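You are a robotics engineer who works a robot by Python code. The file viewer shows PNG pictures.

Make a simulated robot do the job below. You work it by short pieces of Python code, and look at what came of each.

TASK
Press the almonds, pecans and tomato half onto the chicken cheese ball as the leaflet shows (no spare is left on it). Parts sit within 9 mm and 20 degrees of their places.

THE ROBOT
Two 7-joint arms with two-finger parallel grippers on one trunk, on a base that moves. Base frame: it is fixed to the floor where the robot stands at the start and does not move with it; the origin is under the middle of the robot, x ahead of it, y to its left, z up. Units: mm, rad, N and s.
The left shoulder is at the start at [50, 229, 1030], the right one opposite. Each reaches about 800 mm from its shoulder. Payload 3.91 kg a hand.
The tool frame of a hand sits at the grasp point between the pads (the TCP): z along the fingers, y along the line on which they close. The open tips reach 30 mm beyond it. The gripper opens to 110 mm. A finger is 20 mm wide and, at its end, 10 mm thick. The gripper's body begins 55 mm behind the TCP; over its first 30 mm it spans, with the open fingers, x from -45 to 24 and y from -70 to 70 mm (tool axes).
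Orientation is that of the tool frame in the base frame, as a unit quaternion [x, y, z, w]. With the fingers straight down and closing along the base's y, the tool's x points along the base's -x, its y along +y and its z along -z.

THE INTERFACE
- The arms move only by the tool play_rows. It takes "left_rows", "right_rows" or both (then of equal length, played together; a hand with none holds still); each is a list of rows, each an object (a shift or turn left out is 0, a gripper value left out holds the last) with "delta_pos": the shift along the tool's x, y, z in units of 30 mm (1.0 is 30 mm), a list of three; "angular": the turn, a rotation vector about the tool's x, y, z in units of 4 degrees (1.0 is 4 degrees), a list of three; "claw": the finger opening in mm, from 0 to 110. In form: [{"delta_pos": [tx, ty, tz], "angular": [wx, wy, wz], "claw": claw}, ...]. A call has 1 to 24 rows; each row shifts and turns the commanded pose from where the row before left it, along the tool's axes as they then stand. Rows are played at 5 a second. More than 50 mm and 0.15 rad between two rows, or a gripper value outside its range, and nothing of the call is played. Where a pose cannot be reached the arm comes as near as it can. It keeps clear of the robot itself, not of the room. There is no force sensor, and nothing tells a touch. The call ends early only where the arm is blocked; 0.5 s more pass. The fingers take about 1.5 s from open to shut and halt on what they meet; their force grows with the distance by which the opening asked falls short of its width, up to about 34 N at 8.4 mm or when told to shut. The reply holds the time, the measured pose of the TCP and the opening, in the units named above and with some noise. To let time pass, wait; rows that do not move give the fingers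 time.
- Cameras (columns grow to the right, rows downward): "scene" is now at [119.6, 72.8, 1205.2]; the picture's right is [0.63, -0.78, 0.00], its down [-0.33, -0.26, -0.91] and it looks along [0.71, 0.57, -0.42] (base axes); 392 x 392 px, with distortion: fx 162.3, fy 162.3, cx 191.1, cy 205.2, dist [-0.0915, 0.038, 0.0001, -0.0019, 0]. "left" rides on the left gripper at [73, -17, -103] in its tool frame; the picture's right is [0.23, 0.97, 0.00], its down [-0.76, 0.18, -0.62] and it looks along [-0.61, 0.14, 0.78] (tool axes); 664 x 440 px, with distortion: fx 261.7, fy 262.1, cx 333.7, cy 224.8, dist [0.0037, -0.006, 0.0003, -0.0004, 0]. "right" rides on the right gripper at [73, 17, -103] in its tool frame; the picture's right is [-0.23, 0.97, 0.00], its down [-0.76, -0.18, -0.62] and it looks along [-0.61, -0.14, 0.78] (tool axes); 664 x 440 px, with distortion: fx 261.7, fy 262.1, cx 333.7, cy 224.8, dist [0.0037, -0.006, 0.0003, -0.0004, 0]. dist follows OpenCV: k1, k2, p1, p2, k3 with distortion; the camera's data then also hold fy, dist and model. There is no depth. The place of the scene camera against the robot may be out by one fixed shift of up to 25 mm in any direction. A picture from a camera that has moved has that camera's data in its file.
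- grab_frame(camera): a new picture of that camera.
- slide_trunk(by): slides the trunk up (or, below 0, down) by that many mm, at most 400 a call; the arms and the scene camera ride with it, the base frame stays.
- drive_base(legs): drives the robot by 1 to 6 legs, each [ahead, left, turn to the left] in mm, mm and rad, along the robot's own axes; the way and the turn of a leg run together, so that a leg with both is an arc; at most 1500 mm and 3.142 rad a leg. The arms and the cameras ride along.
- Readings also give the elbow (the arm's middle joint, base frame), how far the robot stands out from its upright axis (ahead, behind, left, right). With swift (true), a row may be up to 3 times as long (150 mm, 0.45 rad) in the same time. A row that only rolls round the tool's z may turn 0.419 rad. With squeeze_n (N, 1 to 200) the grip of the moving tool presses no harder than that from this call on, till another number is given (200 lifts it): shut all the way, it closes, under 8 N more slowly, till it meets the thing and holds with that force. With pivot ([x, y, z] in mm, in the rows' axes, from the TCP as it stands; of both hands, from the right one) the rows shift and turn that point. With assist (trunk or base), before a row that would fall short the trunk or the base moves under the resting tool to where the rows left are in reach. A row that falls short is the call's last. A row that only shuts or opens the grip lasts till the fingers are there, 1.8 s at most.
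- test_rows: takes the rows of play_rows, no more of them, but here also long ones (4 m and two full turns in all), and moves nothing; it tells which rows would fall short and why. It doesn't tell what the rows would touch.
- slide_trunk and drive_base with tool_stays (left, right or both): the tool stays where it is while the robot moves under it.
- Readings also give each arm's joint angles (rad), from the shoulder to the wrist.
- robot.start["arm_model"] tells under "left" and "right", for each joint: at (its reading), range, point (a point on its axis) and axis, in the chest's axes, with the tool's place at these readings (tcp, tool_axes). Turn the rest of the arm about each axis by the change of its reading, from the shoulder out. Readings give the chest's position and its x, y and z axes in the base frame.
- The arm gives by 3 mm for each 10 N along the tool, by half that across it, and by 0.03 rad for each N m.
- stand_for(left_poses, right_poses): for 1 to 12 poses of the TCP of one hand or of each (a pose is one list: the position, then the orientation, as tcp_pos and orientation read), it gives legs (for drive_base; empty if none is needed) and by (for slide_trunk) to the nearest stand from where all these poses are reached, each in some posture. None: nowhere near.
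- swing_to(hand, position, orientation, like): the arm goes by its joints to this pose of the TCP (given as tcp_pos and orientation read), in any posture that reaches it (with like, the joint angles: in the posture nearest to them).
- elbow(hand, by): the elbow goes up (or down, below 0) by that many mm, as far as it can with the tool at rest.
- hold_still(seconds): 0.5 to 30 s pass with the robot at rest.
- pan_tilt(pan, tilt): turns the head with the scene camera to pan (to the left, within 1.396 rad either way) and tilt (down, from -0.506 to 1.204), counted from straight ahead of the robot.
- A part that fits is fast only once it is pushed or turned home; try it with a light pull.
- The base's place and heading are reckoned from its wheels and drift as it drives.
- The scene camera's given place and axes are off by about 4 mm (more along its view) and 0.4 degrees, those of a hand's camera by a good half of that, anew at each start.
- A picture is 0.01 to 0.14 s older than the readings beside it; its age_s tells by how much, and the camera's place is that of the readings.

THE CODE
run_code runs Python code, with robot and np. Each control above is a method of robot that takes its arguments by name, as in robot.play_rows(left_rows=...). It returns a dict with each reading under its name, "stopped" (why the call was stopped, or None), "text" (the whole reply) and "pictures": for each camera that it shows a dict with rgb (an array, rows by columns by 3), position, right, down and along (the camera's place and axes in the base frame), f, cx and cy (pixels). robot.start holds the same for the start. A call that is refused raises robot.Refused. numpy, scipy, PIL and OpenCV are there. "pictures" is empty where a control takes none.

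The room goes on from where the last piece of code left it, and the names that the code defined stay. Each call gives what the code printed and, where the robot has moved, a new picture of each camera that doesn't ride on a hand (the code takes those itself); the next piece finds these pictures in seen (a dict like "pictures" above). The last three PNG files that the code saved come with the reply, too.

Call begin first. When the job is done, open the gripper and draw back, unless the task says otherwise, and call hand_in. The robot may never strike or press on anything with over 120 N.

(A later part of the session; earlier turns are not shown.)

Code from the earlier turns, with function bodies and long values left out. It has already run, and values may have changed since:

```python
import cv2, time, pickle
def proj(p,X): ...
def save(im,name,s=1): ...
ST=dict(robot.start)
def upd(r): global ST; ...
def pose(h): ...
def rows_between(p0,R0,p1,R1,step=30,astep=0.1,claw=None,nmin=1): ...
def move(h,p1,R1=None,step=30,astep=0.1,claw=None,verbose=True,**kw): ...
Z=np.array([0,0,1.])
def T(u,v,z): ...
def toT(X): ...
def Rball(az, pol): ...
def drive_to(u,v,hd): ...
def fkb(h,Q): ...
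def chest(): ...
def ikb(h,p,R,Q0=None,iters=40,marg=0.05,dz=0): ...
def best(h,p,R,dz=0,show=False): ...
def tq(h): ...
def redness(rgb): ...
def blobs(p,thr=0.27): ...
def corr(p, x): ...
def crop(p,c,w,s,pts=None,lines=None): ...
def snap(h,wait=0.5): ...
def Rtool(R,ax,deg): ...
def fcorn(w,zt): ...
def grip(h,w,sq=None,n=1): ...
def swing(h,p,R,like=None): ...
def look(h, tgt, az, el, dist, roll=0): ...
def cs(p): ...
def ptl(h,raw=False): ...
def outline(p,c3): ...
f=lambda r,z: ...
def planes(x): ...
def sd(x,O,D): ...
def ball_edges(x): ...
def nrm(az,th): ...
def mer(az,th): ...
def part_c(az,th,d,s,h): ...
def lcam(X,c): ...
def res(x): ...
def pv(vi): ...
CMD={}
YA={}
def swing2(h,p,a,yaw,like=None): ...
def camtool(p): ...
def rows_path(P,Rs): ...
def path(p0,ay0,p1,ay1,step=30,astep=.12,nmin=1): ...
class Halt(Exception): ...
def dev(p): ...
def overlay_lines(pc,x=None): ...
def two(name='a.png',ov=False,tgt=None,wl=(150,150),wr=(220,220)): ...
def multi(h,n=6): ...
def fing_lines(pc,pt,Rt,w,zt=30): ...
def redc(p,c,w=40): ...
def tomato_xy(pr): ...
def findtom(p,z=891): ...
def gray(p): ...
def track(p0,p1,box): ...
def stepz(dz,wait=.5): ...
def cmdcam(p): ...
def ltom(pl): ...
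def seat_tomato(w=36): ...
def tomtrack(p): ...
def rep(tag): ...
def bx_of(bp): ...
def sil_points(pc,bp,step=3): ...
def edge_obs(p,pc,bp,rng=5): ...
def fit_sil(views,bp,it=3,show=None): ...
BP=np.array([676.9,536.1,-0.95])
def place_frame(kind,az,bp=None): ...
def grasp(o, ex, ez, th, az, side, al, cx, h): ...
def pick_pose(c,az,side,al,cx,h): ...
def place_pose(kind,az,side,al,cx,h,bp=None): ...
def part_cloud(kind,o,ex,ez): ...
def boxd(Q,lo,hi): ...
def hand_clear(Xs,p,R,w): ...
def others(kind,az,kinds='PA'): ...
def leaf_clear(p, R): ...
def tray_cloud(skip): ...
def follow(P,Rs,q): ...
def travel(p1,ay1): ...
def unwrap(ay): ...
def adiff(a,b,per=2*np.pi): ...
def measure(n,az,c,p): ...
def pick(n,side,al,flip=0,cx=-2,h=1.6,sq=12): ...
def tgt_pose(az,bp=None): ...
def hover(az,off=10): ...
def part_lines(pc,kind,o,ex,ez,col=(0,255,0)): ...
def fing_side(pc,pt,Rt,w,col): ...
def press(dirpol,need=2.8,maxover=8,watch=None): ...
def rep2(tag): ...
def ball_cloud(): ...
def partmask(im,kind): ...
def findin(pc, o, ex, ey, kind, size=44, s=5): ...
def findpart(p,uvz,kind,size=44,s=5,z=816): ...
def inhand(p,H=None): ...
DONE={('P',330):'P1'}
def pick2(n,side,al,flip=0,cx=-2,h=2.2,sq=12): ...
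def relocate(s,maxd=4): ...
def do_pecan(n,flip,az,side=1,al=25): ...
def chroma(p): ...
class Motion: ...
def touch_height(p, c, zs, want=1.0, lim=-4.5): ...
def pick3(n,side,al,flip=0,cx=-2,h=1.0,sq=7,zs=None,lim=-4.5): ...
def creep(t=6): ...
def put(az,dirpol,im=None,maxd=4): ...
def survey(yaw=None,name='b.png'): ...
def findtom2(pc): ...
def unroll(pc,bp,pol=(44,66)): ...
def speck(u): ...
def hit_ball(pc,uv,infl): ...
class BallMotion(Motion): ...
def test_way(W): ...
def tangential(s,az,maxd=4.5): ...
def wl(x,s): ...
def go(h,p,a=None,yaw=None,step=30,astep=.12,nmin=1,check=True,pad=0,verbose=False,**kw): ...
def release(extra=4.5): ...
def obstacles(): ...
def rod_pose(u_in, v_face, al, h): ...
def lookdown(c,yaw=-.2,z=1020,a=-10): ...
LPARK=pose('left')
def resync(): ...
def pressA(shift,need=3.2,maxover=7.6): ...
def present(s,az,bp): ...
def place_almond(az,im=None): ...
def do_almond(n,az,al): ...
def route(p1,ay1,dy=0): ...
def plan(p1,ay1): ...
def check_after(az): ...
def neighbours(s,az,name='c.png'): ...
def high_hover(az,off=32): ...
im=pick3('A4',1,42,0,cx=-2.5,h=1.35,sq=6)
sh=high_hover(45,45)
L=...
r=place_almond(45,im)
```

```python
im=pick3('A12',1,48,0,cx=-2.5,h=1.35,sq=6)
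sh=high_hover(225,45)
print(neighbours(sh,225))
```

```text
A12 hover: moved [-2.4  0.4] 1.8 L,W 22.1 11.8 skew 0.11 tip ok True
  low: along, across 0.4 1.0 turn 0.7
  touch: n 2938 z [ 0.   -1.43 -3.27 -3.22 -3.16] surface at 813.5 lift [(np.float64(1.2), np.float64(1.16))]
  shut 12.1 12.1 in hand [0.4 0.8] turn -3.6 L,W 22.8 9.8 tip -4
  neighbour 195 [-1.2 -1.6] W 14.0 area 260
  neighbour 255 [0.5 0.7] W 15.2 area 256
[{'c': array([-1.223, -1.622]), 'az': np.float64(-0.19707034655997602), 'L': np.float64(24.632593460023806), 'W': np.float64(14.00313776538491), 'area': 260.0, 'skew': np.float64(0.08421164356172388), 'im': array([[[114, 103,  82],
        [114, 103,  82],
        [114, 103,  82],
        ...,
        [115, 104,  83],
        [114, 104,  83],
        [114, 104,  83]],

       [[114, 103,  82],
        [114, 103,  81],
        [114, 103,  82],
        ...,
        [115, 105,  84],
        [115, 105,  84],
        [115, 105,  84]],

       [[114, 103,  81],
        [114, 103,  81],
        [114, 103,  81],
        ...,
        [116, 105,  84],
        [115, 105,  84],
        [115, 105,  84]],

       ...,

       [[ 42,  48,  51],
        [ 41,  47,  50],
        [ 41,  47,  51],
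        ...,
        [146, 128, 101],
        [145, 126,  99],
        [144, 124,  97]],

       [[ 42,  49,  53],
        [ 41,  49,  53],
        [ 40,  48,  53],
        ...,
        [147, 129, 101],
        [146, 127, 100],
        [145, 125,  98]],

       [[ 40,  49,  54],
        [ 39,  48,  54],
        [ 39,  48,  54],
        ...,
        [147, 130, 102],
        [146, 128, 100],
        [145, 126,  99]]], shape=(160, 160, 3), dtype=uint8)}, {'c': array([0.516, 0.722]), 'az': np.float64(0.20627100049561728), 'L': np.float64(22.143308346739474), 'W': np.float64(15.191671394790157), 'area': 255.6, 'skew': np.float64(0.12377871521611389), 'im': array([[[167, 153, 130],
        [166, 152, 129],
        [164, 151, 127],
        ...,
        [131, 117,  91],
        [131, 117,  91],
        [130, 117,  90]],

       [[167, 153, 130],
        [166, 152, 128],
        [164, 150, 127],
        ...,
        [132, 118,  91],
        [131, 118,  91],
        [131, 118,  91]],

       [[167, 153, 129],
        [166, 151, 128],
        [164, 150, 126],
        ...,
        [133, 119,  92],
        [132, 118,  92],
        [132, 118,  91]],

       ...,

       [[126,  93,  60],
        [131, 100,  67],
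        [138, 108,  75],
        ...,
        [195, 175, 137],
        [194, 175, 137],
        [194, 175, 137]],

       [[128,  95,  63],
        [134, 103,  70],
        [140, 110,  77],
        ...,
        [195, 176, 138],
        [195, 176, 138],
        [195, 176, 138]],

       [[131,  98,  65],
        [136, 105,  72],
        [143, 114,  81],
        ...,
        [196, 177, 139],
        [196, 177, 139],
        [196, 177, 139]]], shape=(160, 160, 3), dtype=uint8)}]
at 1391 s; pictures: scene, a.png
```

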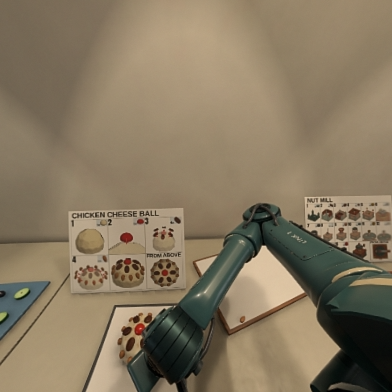

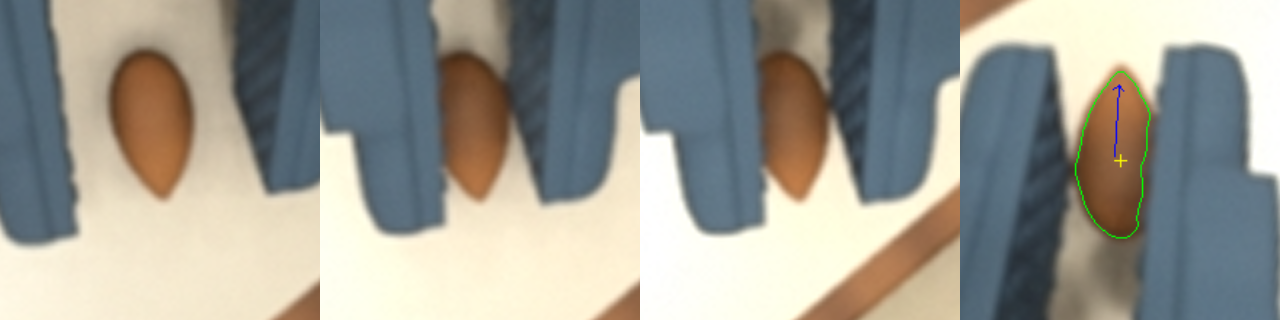

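```python
import inspect
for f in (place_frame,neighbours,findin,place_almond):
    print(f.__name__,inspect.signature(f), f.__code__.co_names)
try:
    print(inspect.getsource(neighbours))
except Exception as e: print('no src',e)
print(BP)
try:
    for az in (195,225,255):
        print(az,place_frame('A',az))
except Exception as e: print(e)
print(type(sh), sh.keys() if hasattr(sh,'keys') else len(sh))
```

```text
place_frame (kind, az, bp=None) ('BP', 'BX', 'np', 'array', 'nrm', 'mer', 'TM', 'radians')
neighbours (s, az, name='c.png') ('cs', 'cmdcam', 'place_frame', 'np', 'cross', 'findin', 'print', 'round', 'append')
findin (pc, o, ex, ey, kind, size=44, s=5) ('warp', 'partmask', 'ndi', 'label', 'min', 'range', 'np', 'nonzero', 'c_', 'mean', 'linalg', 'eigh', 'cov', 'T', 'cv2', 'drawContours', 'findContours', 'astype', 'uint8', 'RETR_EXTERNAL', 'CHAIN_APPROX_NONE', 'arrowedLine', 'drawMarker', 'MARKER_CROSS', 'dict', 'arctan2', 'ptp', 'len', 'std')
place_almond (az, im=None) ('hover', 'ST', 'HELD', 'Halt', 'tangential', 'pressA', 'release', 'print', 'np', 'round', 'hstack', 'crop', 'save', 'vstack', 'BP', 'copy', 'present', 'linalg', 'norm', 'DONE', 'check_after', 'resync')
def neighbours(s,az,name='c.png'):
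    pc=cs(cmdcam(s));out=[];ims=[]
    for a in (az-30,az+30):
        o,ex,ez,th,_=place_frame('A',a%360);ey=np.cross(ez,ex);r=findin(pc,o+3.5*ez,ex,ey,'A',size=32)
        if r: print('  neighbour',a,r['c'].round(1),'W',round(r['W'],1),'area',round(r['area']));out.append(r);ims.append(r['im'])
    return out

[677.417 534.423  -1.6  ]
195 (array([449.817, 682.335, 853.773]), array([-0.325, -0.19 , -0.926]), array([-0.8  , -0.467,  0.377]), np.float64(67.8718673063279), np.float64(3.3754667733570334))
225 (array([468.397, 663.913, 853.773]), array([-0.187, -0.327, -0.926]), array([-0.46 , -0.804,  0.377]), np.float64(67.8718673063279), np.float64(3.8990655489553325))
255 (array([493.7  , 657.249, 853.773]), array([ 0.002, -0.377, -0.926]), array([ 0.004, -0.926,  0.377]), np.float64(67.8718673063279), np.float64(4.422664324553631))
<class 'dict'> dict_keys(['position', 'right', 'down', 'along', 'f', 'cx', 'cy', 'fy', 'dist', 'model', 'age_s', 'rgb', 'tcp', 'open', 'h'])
at 1391 s; pictures: none, as the robot has not moved
```

```python
place_almond(225,im)
print(DONE)
```

```text
hover 225 dev [-1.37 -0.52 -0.28] open 12.1 q [1.269, 0.469, -1.915, 2.368, -2.452, 1.473, -1.478]
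  ball fit ([36], np.float64(0.6), np.float64(-0.08)) tangential 0.6 radial -1.8
  press (aim, past contact, down-slope, side) [(3.9, -0.4, 0.4, 0.1), (2.6, -0.5, -0.1, 0.0), (1.3, 0.5, -0.1, 0.1), (0.0, 1.7, -0.1, 0.1), (-1.3, 3.0, -0.1, 0.0), (-2.6, 4.3, -0.0, 0.0)] creep 0.03 open 11.8 lag n/down/side [ 2.7 -0.1 -0.9]
  on release the hand moved n/down/side [-1.6  0.  -0.6]
  almond at [-2.1 -0.6] area 211
right swung to [711.6 542.4 965.2] err (array([ 1.3,  0.8, -0.7]), 0.23) [1.452, 0.328, -1.588, 1.728, -1.541, 1.62, -2.094] t 1411.6
  ball now [677.8 535.3] ([61], np.float64(0.23), np.float64(0.22)) by tomato [677.9 535.2] was [677.4 534.4]
  pecan ring turn 0.9 [-0.1  0.2 -0.   1.9]
right swung to [711.7 542.3 965.2] err (array([ 1.4,  0.8, -0.7]), 0.23) [1.452, 0.328, -1.588, 1.728, -1.543, 1.62, -2.094] t 1412.5
{('P', 330): 'P1', ('P', 210): 'P4', ('P', 270): 'P3', ('P', 30): 'P2', ('P', 90): 'P5', ('P', 150): 'P0', ('A', 195): 'A6', ('A', 15): 'A2', ('A', 345): 'A3', ('A', 165): 'A7', ('A', 135): 'A8', ('A', 315): 'A5', ('A', 105): 'A9', ('A', 285): 'A1', ('A', 75): 'A10', ('A', 255): 'A13', ('A', 45): 'A4', ('A', 225): 'A12'}
at 1413 s; pictures: scene, a.png, b.png
```

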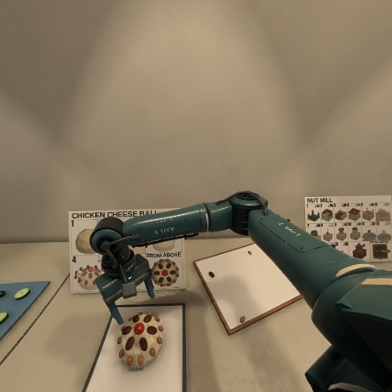

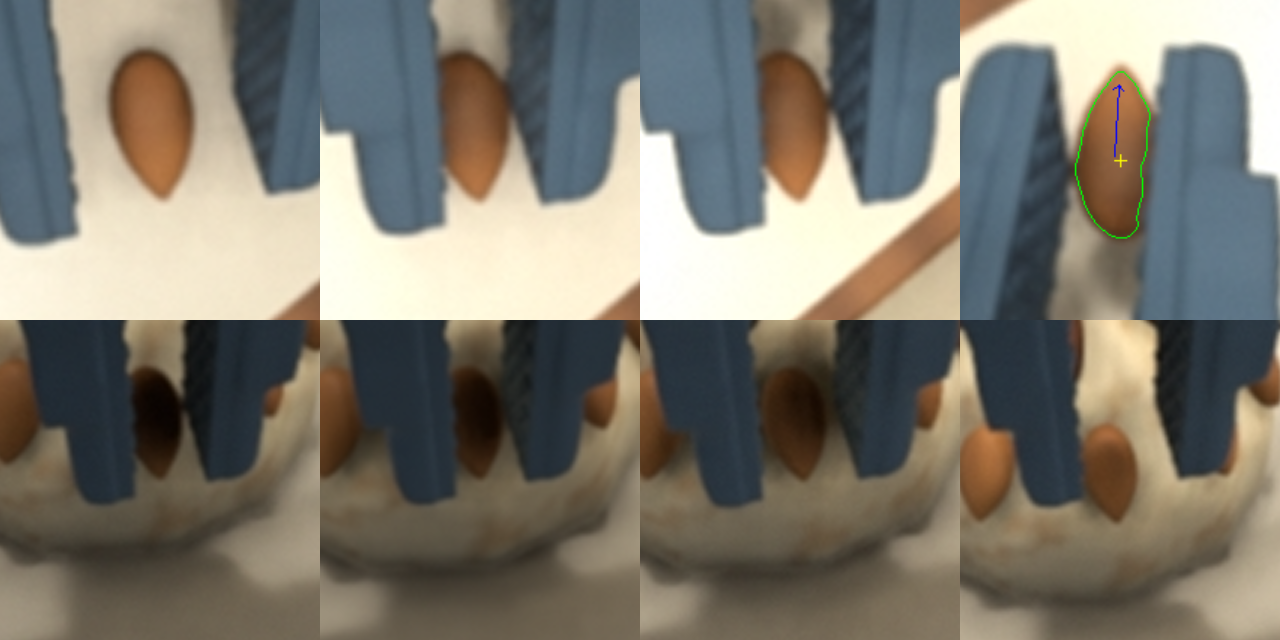

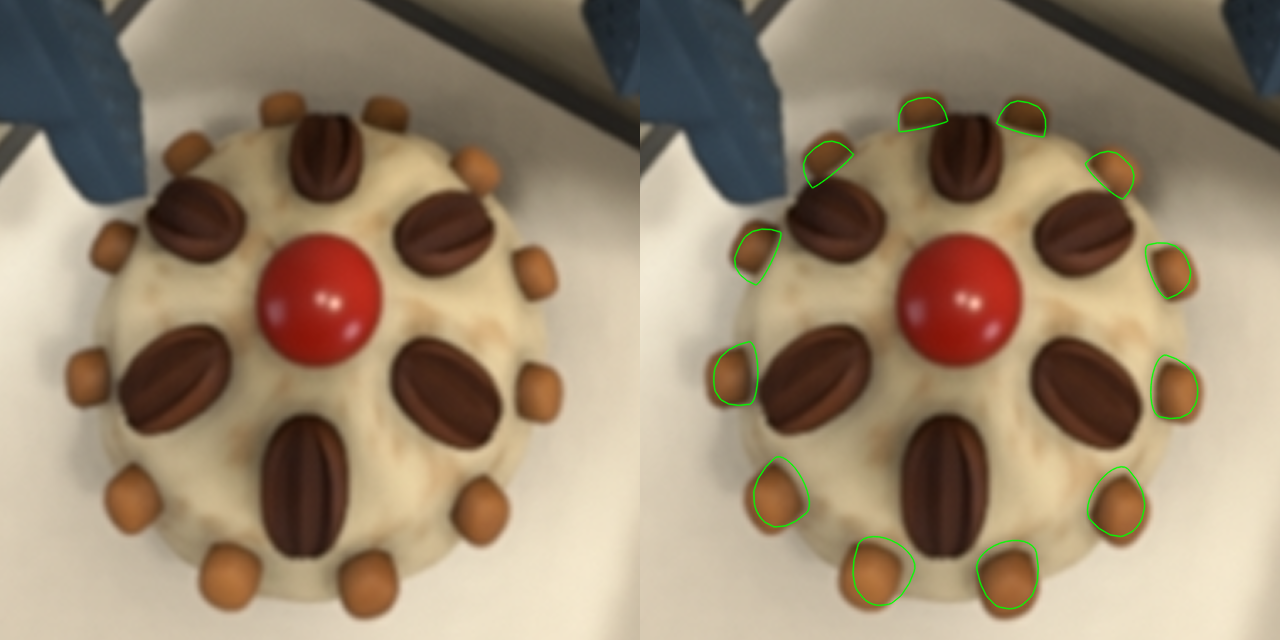

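```python
t=toT(CMD['right'][0]);print(t,YA['right'])
go('right',T(t[0],t[1],1060),0,YA['right'][1],step=25)
go('right',T(860,300,1080),0,YA['right'][1]+np.clip(0-YA['right'][1],-1.5,1.5),step=35,verbose=True)
BC=T(BP[0],BP[1],852)
for az,el,d in ((120,25,200),(150,25,200),(90,25,200),(180,30,200),(60,30,200)):
    p,R=look('left',BC,az,el,d)
    p0,R0=pose('left')
    rows=rows_between(p0,R0,p,R,30,0.1,None)
    print(az,el,toT(p).round(),len(rows),robot.test_rows(left_rows=rows[:24])['text'][:200])
print(toT(pose('left')[0]))
```

```text
[710.171 542.    965.888] (np.float64(-10.0), np.float64(0.7574728953655399))
right [ 861.2  301.2 1080.7] err (array([0.8, 1.5, 0.7]), 0.26) q [1.583, 1.115, -1.386, 1.873, -1.504, 1.759, -1.974]
120 25 [657. 587. 926.] 11 every row is in reach
150 25 [635. 569. 926.] 11 every row is in reach
90 25 [686. 590. 926.] 12 every row is in reach
180 30 [630. 543. 930.] 13 left hand would fall short: row 10, 11, 12, 13 (row 10: joint 4 at its end (1 is at the shoulder); short by 26.0 mm and 0.087 rad; another posture of the arm reaches the last pose; with assist the rob
60 30 [709. 573. 930.] 12 every row is in reach
[ 512.557  860.178 1002.7  ]
at 1416 s; pictures: scene
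```

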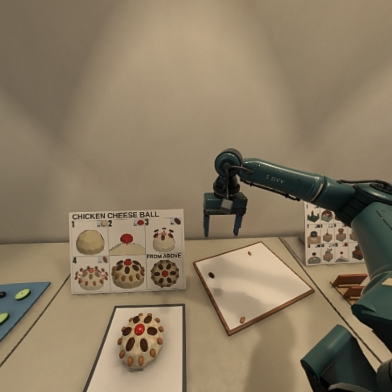

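```python
def side(az,el,d):
    p,R=look('left',BC,az,el,d)
    p0,R0=pose('left');rows=rows_between(p0,R0,p,R,30,0.1,None)
    tx=robot.test_rows(left_rows=rows[:24])['text']
    tips=[toT(p+R@np.array([0,s*60,30])) for s in(-1,1)]
    cl=min(np.linalg.norm(tp-np.array([BP[0],BP[1],845])) for tp in tips)
    print(az,el,toT(p).round(),'tips',np.round(tips),'from the centre',round(cl),tx[:60])
    if 'every row' not in tx or cl<105: return None
    move('left',p,R);upd(robot.hold_still(seconds=.5));return multi('left',4)
S1=side(140,25,260)
if S1 is not None:
    save(S1['rgb'],'a.png',2)
    save(crop(S1,proj(S1,BC),(150,150),6),'b.png')
```

```text
140 25 [599. 611. 951.] tips [[574. 551. 935.]
 [657. 638. 928.]] from the centre 134 every row is in reach
left at [397.8, 761.5, 951.7] err (array([1.2, 2.6, 0.8]), 0.51) open 109.9 t 1418.3
at 1419 s; pictures: scene, a.png, b.png
```

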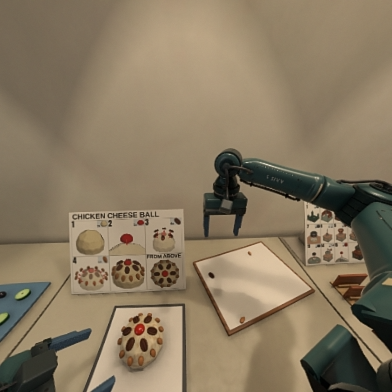

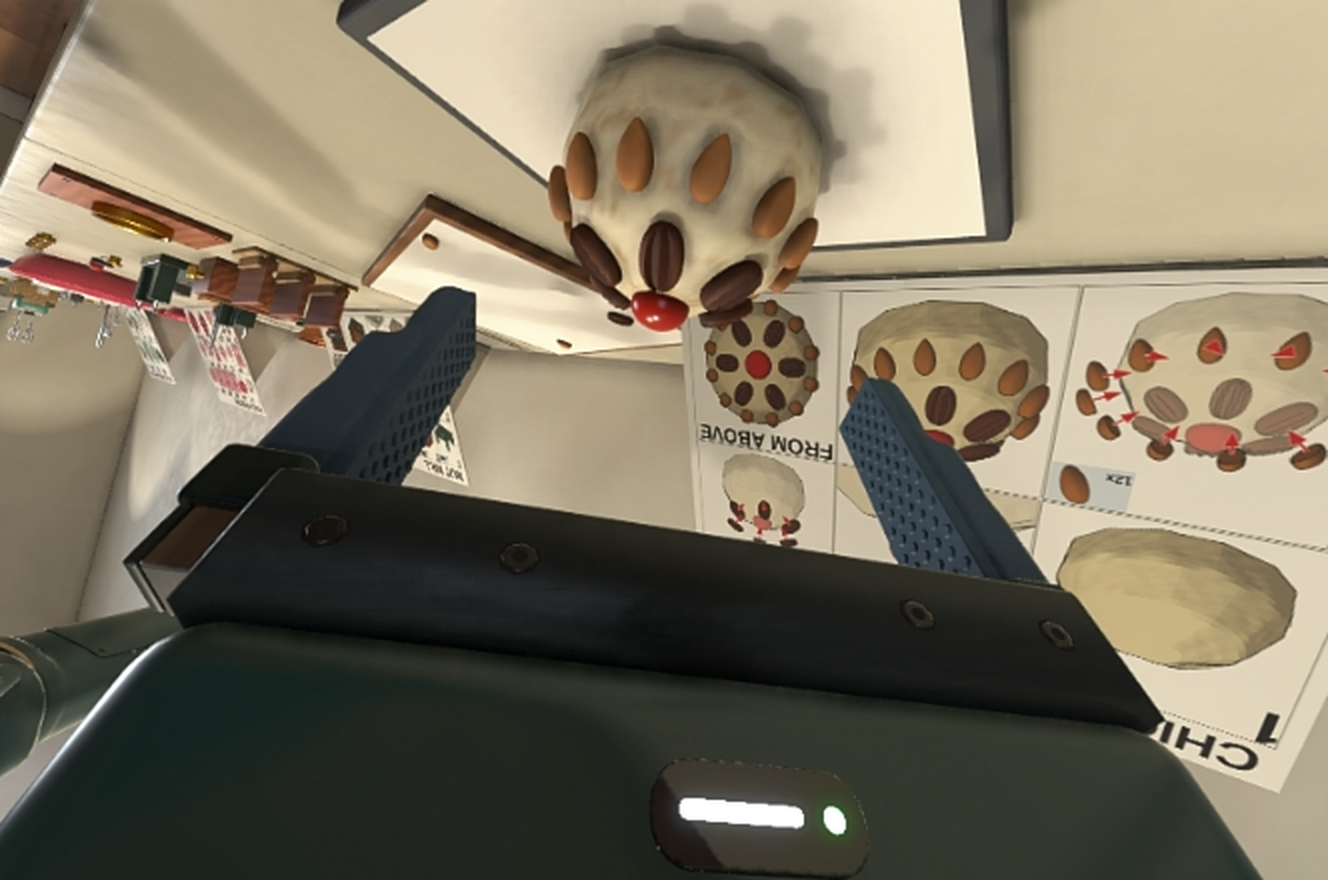

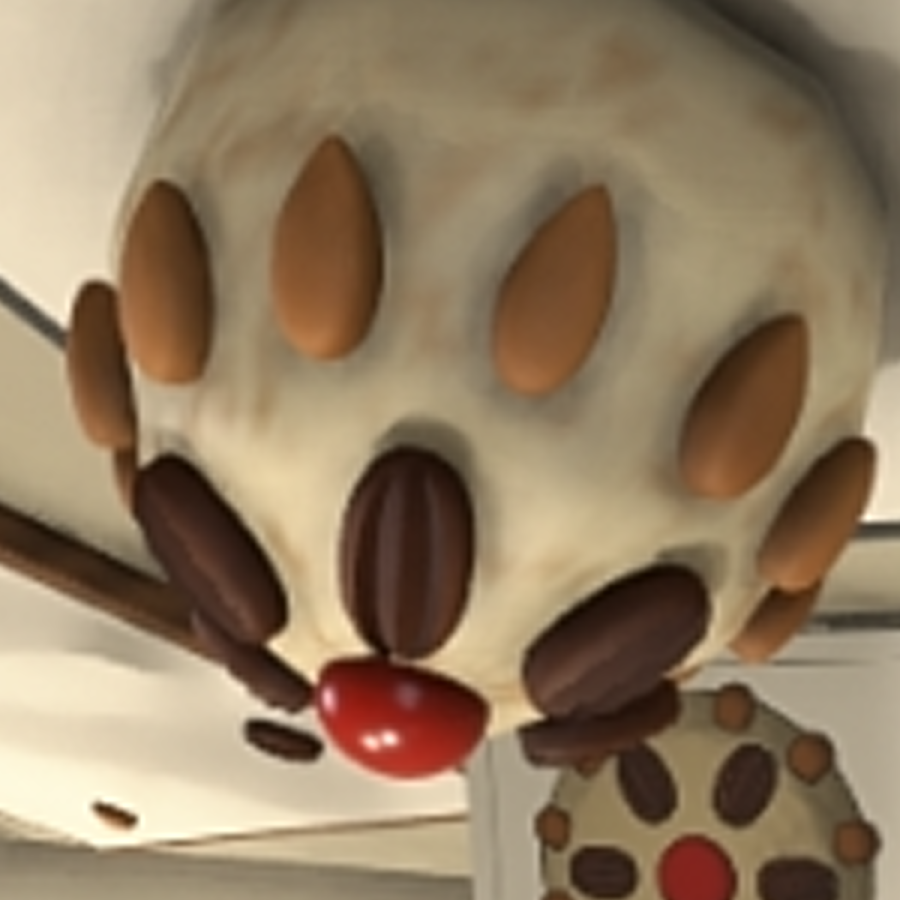

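```python
def measure(p,label,mincos=.62,pc=None):
    pc=p if pc is None else pc
    ims=[]
    for (k,a) in sorted(DONE):
        o,ex,ez,th,_=place_frame(k,a);v=pc['position']-o;v/=np.linalg.norm(v)
        if v@ez<mincos: continue
        r=findin(pc,o+3.5*ez,ex,np.cross(ez,ex),k,size=36 if k=='A' else 40)
        if r:
            print(label,k,a,'cos',round(v@ez,2),'off',r['c'].round(1),'twist',round((np.degrees(r['az'])+90)%180-90,1),'L,W',round(r['L'],1),round(r['W'],1),'skew',round(r['skew'],2))
            ims.append(cv2.resize(r['im'],(200,200)))
    return ims
ims=measure(S1,'S1')
S2=side(90,25,260)
if S2 is not None: ims+=measure(S2,'S2')
while len(ims)%6: ims.append(np.zeros((200,200,3),np.uint8))
save(np.vstack([np.hstack(ims[i:i+6]) for i in range(0,len(ims),6)]),'a.png')
if S2 is not None: save(crop(S2,proj(S2,BC),(150,150),6)[::-1,::-1],'b.png')
```

```text
S1 A 105 cos 0.76 off [-0.9 -4.9] twist -8.7 L,W 24.7 16.9 skew 0.08
S1 A 135 cos 0.98 off [-0.7 -2.3] twist -7.2 L,W 23.6 12.7 skew 0.12
S1 A 165 cos 0.88 off [-1.4 -2. ] twist 2.6 L,W 23.7 14.6 skew 0.12
S1 P 150 cos 0.84 off [-3.5 -2.3] twist -3.2 L,W 31.5 17.3 skew 0.01
90 25 [686. 644. 951.] tips [[623. 625. 935.]
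 [743. 617. 928.]] from the centre 134 every row is in reach
left at [471.1, 815.2, 953.3] err (array([ 1.4, -0.1,  2.4]), 0.51) open 109.9 t 1420.9
S2 A 45 cos 0.64 off [ 1.1 -5.6] twist -23.5 L,W 24.9 22.6 skew 0.02
S2 A 75 cos 0.94 off [ 1.3 -5.2] twist -3.9 L,W 23.3 14.0 skew 0.14
S2 A 105 cos 0.95 off [-0.4 -5.1] twist -0.2 L,W 23.2 13.4 skew 0.12
S2 A 135 cos 0.65 off [-0.4 -4.5] twist 1.5 L,W 23.2 18.3 skew 0.09
S2 P 90 cos 0.84 off [ 0.6 -3.9] twist 1.0 L,W 29.8 16.7 skew 0.02
at 1421 s; pictures: scene, a.png, b.png
```

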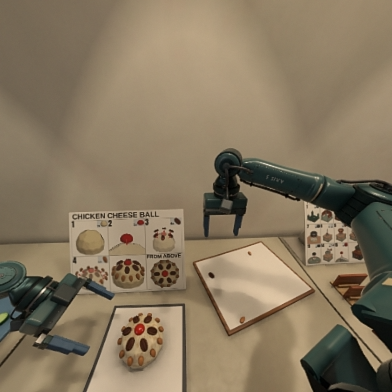

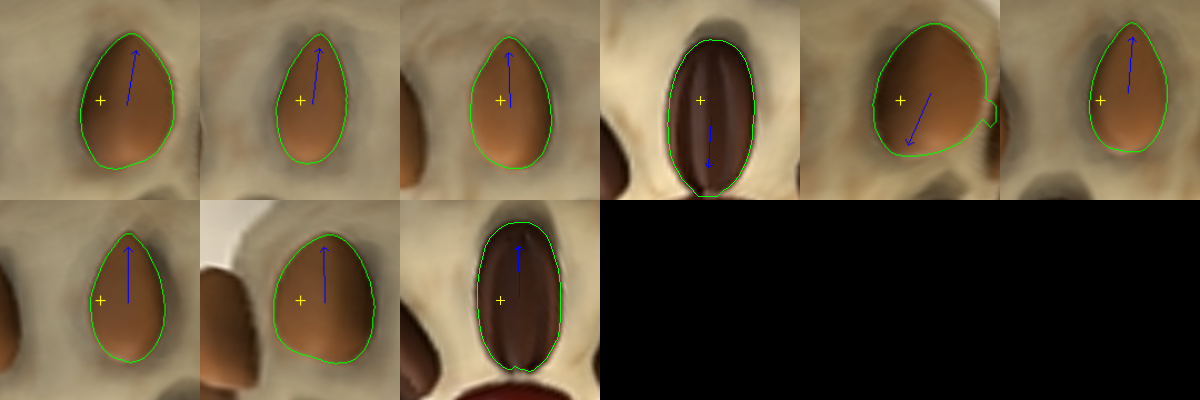

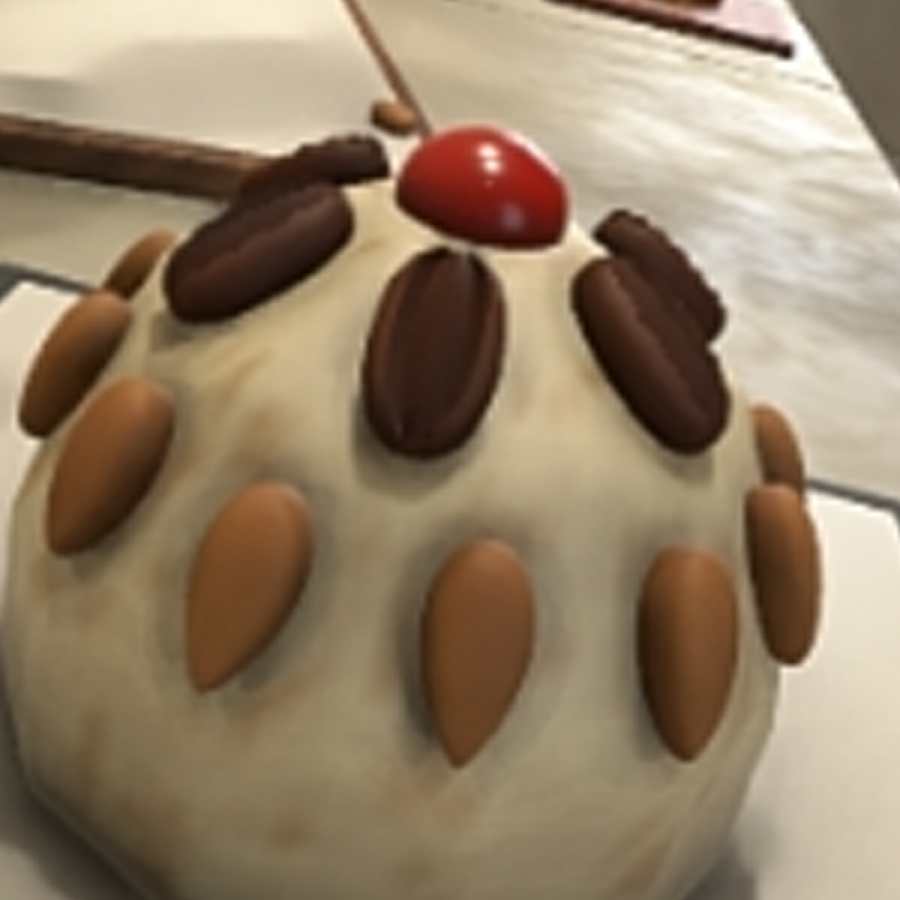

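```python
ims=[]
for S in (S1,S2):
    try:
        r=fit_sil([(S,S)],BP);r=fit_sil([(S,S)],r[0]);print('ball by this camera',np.round(r[0],1),r[1:],'BP',BP.round(1))
    except Exception as e: print('fit',e)
    rgb=S['rgb'].astype(float);m=(rgb[...,0]>2.2*rgb[...,1])&(rgb[...,0]>80)
    c=proj(S,T(BP[0],BP[1],893));yy,xx=np.nonzero(m);k=np.hypot(xx-c[0],yy-c[1])<25
    d=np.linalg.norm(S['position']-T(BP[0],BP[1],893))
    print('tomato off in picture, mm',np.round((np.array([xx[k].mean(),yy[k].mean()])-c)*d/S['f'],1))
    L=[]
    for (kk,a) in DONE:
        o,ex,ez,_,_=place_frame(kk,a);v=S['position']-o
        if v@ez/np.linalg.norm(v)>.1: L+=part_lines(S,kk,o,ex,ez)
    ims.append(crop(S,proj(S,BC),(160,160),4,[(c,(0,255,255))],L)[::-1,::-1])
save(np.hstack(ims),'a.png')
move('left',*LPARK)
```

```text
ball by this camera [681.9 534.1  -0.8] ([39], np.float64(0.6), np.float64(0.88)) BP [677.9 535.3  -0.8]
tomato off in picture, mm [0.9 1.5]
ball by this camera [680.9 533.6  -0.8] ([46], np.float64(0.38), np.float64(0.51)) BP [677.9 535.3  -0.8]
tomato off in picture, mm [ 3.4 -0.4]
left at [241.7, 976.8, 1003.5] err (array([-0.4,  1.8,  0. ]), 0.3) open 109.9 t 1423.9
at 1424 s; pictures: scene, a.png
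```

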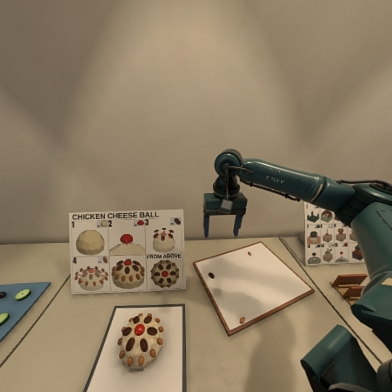

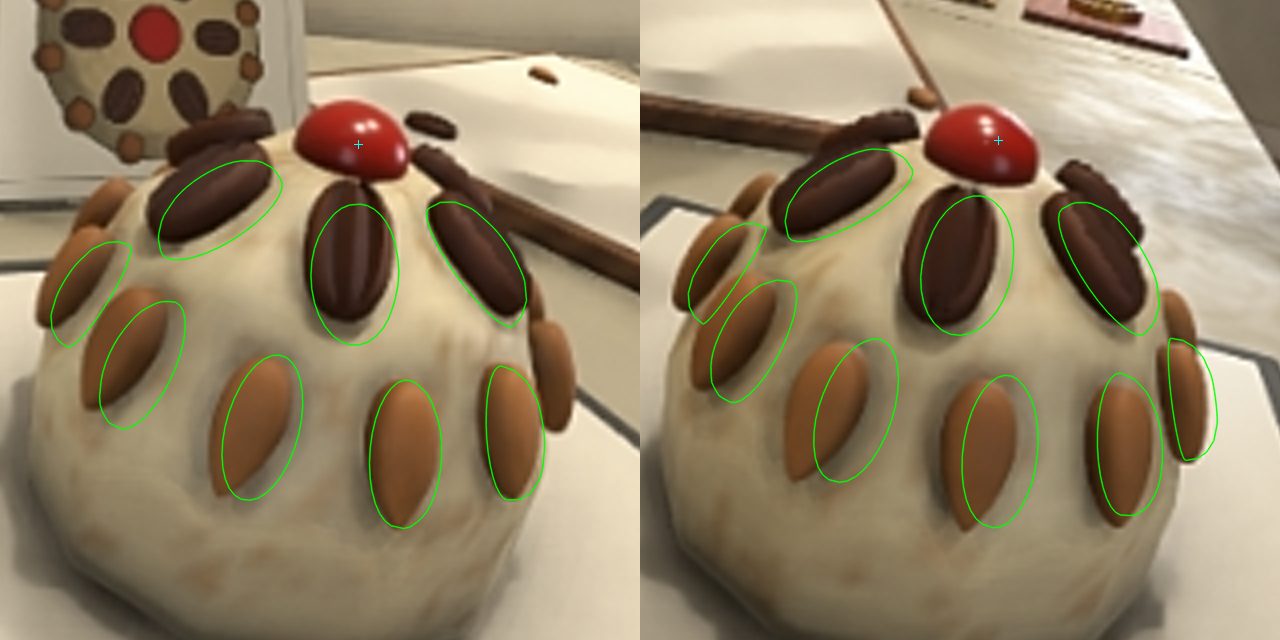

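```python
for S in (S1,S2):
    b=fit_sil([(S,S)],fit_sil([(S,S)],BP)[0])[0]
    for (k,a) in sorted(DONE):
        o,ex,ez,th,_=place_frame(k,a,b);v=S['position']-o;v/=np.linalg.norm(v)
        if v@ez<.8: continue
        r=findin(S,o+3.5*ez,ex,np.cross(ez,ex),k,size=36 if k=='A' else 40)
        print(k,a,'off against the ball',r['c'].round(1),'twist',round((np.degrees(r['az'])+90)%180-90,1))
upd(robot.hold_still(seconds=20))
grip('right',110)
y=YA['right'][1]
q,(a,yw)=lookdown((BP[0]-25*np.cos(y),BP[1]-25*np.sin(y)),yaw=y,z=1130)
print(toT(q))
go('right',q,a,yw,step=35,verbose=True);upd(robot.hold_still(seconds=.5))
F=multi('right',4)
save(np.ascontiguousarray(F['rgb'][::-1,::-1]),'a.png',2)
save(np.ascontiguousarray(crop(F,proj(F,T(BP[0],BP[1],860)),(160,160),5)[::-1,::-1]),'b.png')
go('right',T(780,250,1090),0,yw,step=35,verbose=True)
upd(robot.hold_still(seconds=2));print(ST['left_opening'],ST['right_opening'])
```

```text
A 135 off against the ball [ 1.2 -0.6] twist -7.2
A 165 off against the ball [1. 0.] twist 2.8
P 150 off against the ball [-2.2 -0.7] twist -3.3
A 75 off against the ball [ 1.7 -2.1] twist -4.0
A 105 off against the ball [ 0.9 -2. ] twist -0.2
P 90 off against the ball [ 1.4 -0.9] twist 1.0
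[ 706.869  518.258 1015.888]
right [ 706.   518.1 1013.5] err (array([-0.8, -0.4, -2.4]), 0.29) q [1.471, 0.473, -1.47, 1.883, -1.464, 1.614, -1.323]
right [ 781.   250.5 1091.9] err (array([0.8, 0.8, 1.9]), 0.18) q [1.578, 1.381, -1.306, 2.203, -1.407, 1.789, -1.901]
109.9 110.2
at 1451 s; pictures: scene, a.png, b.png
```

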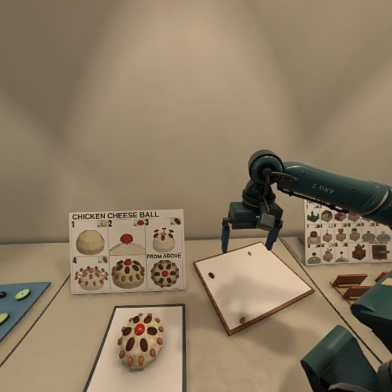

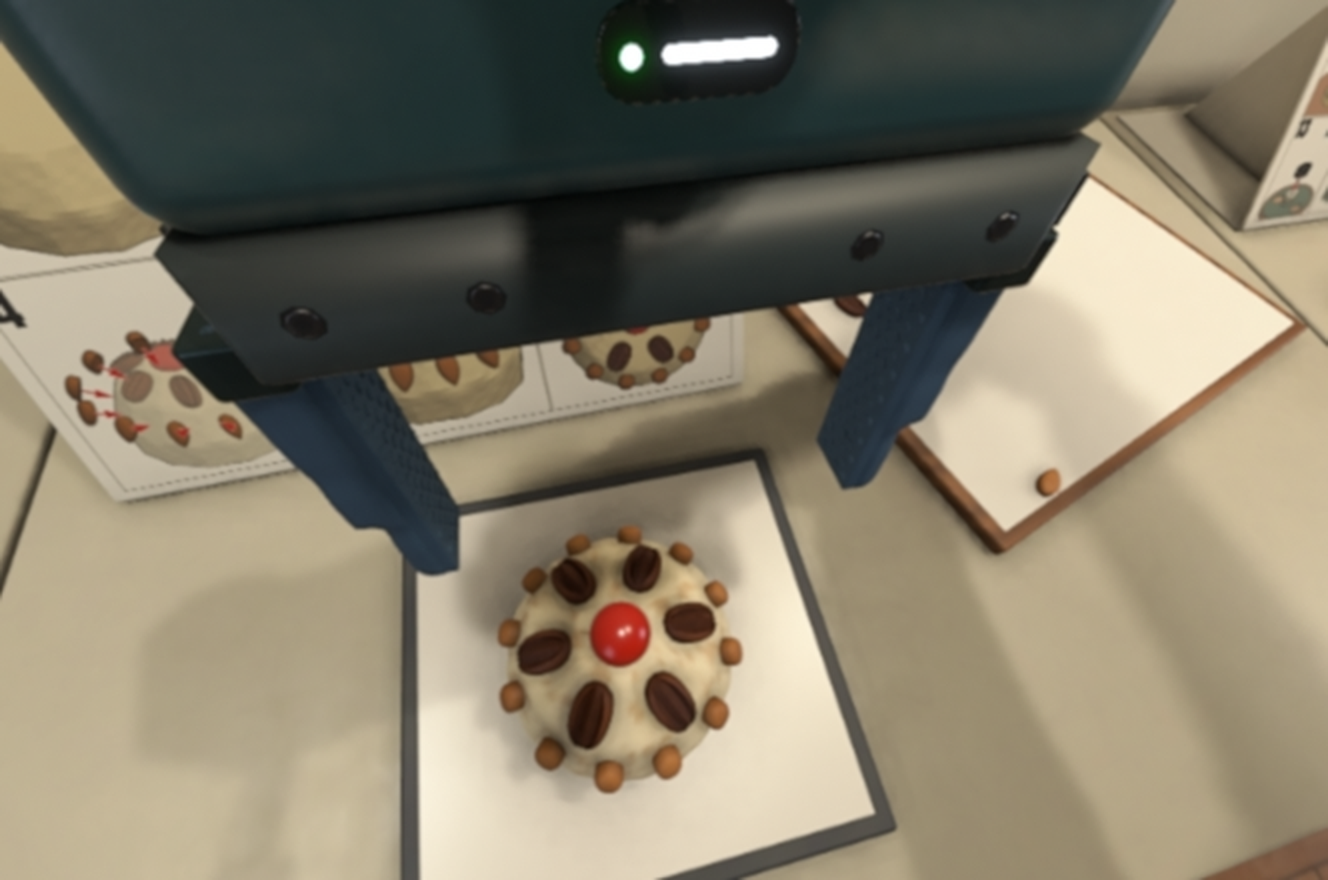

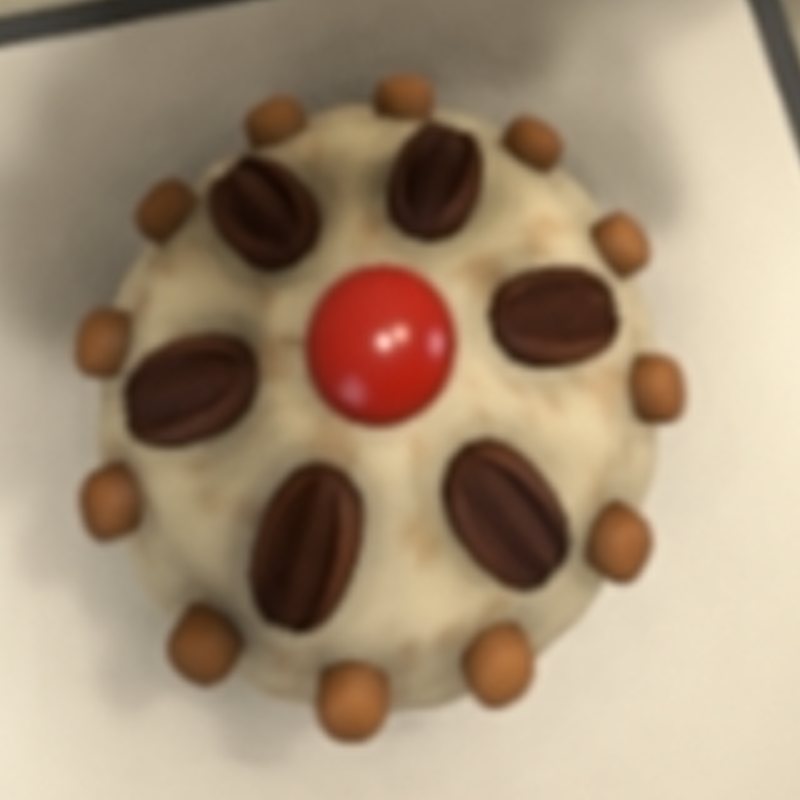

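Request:
hand_in()

```text
Handed in.
```

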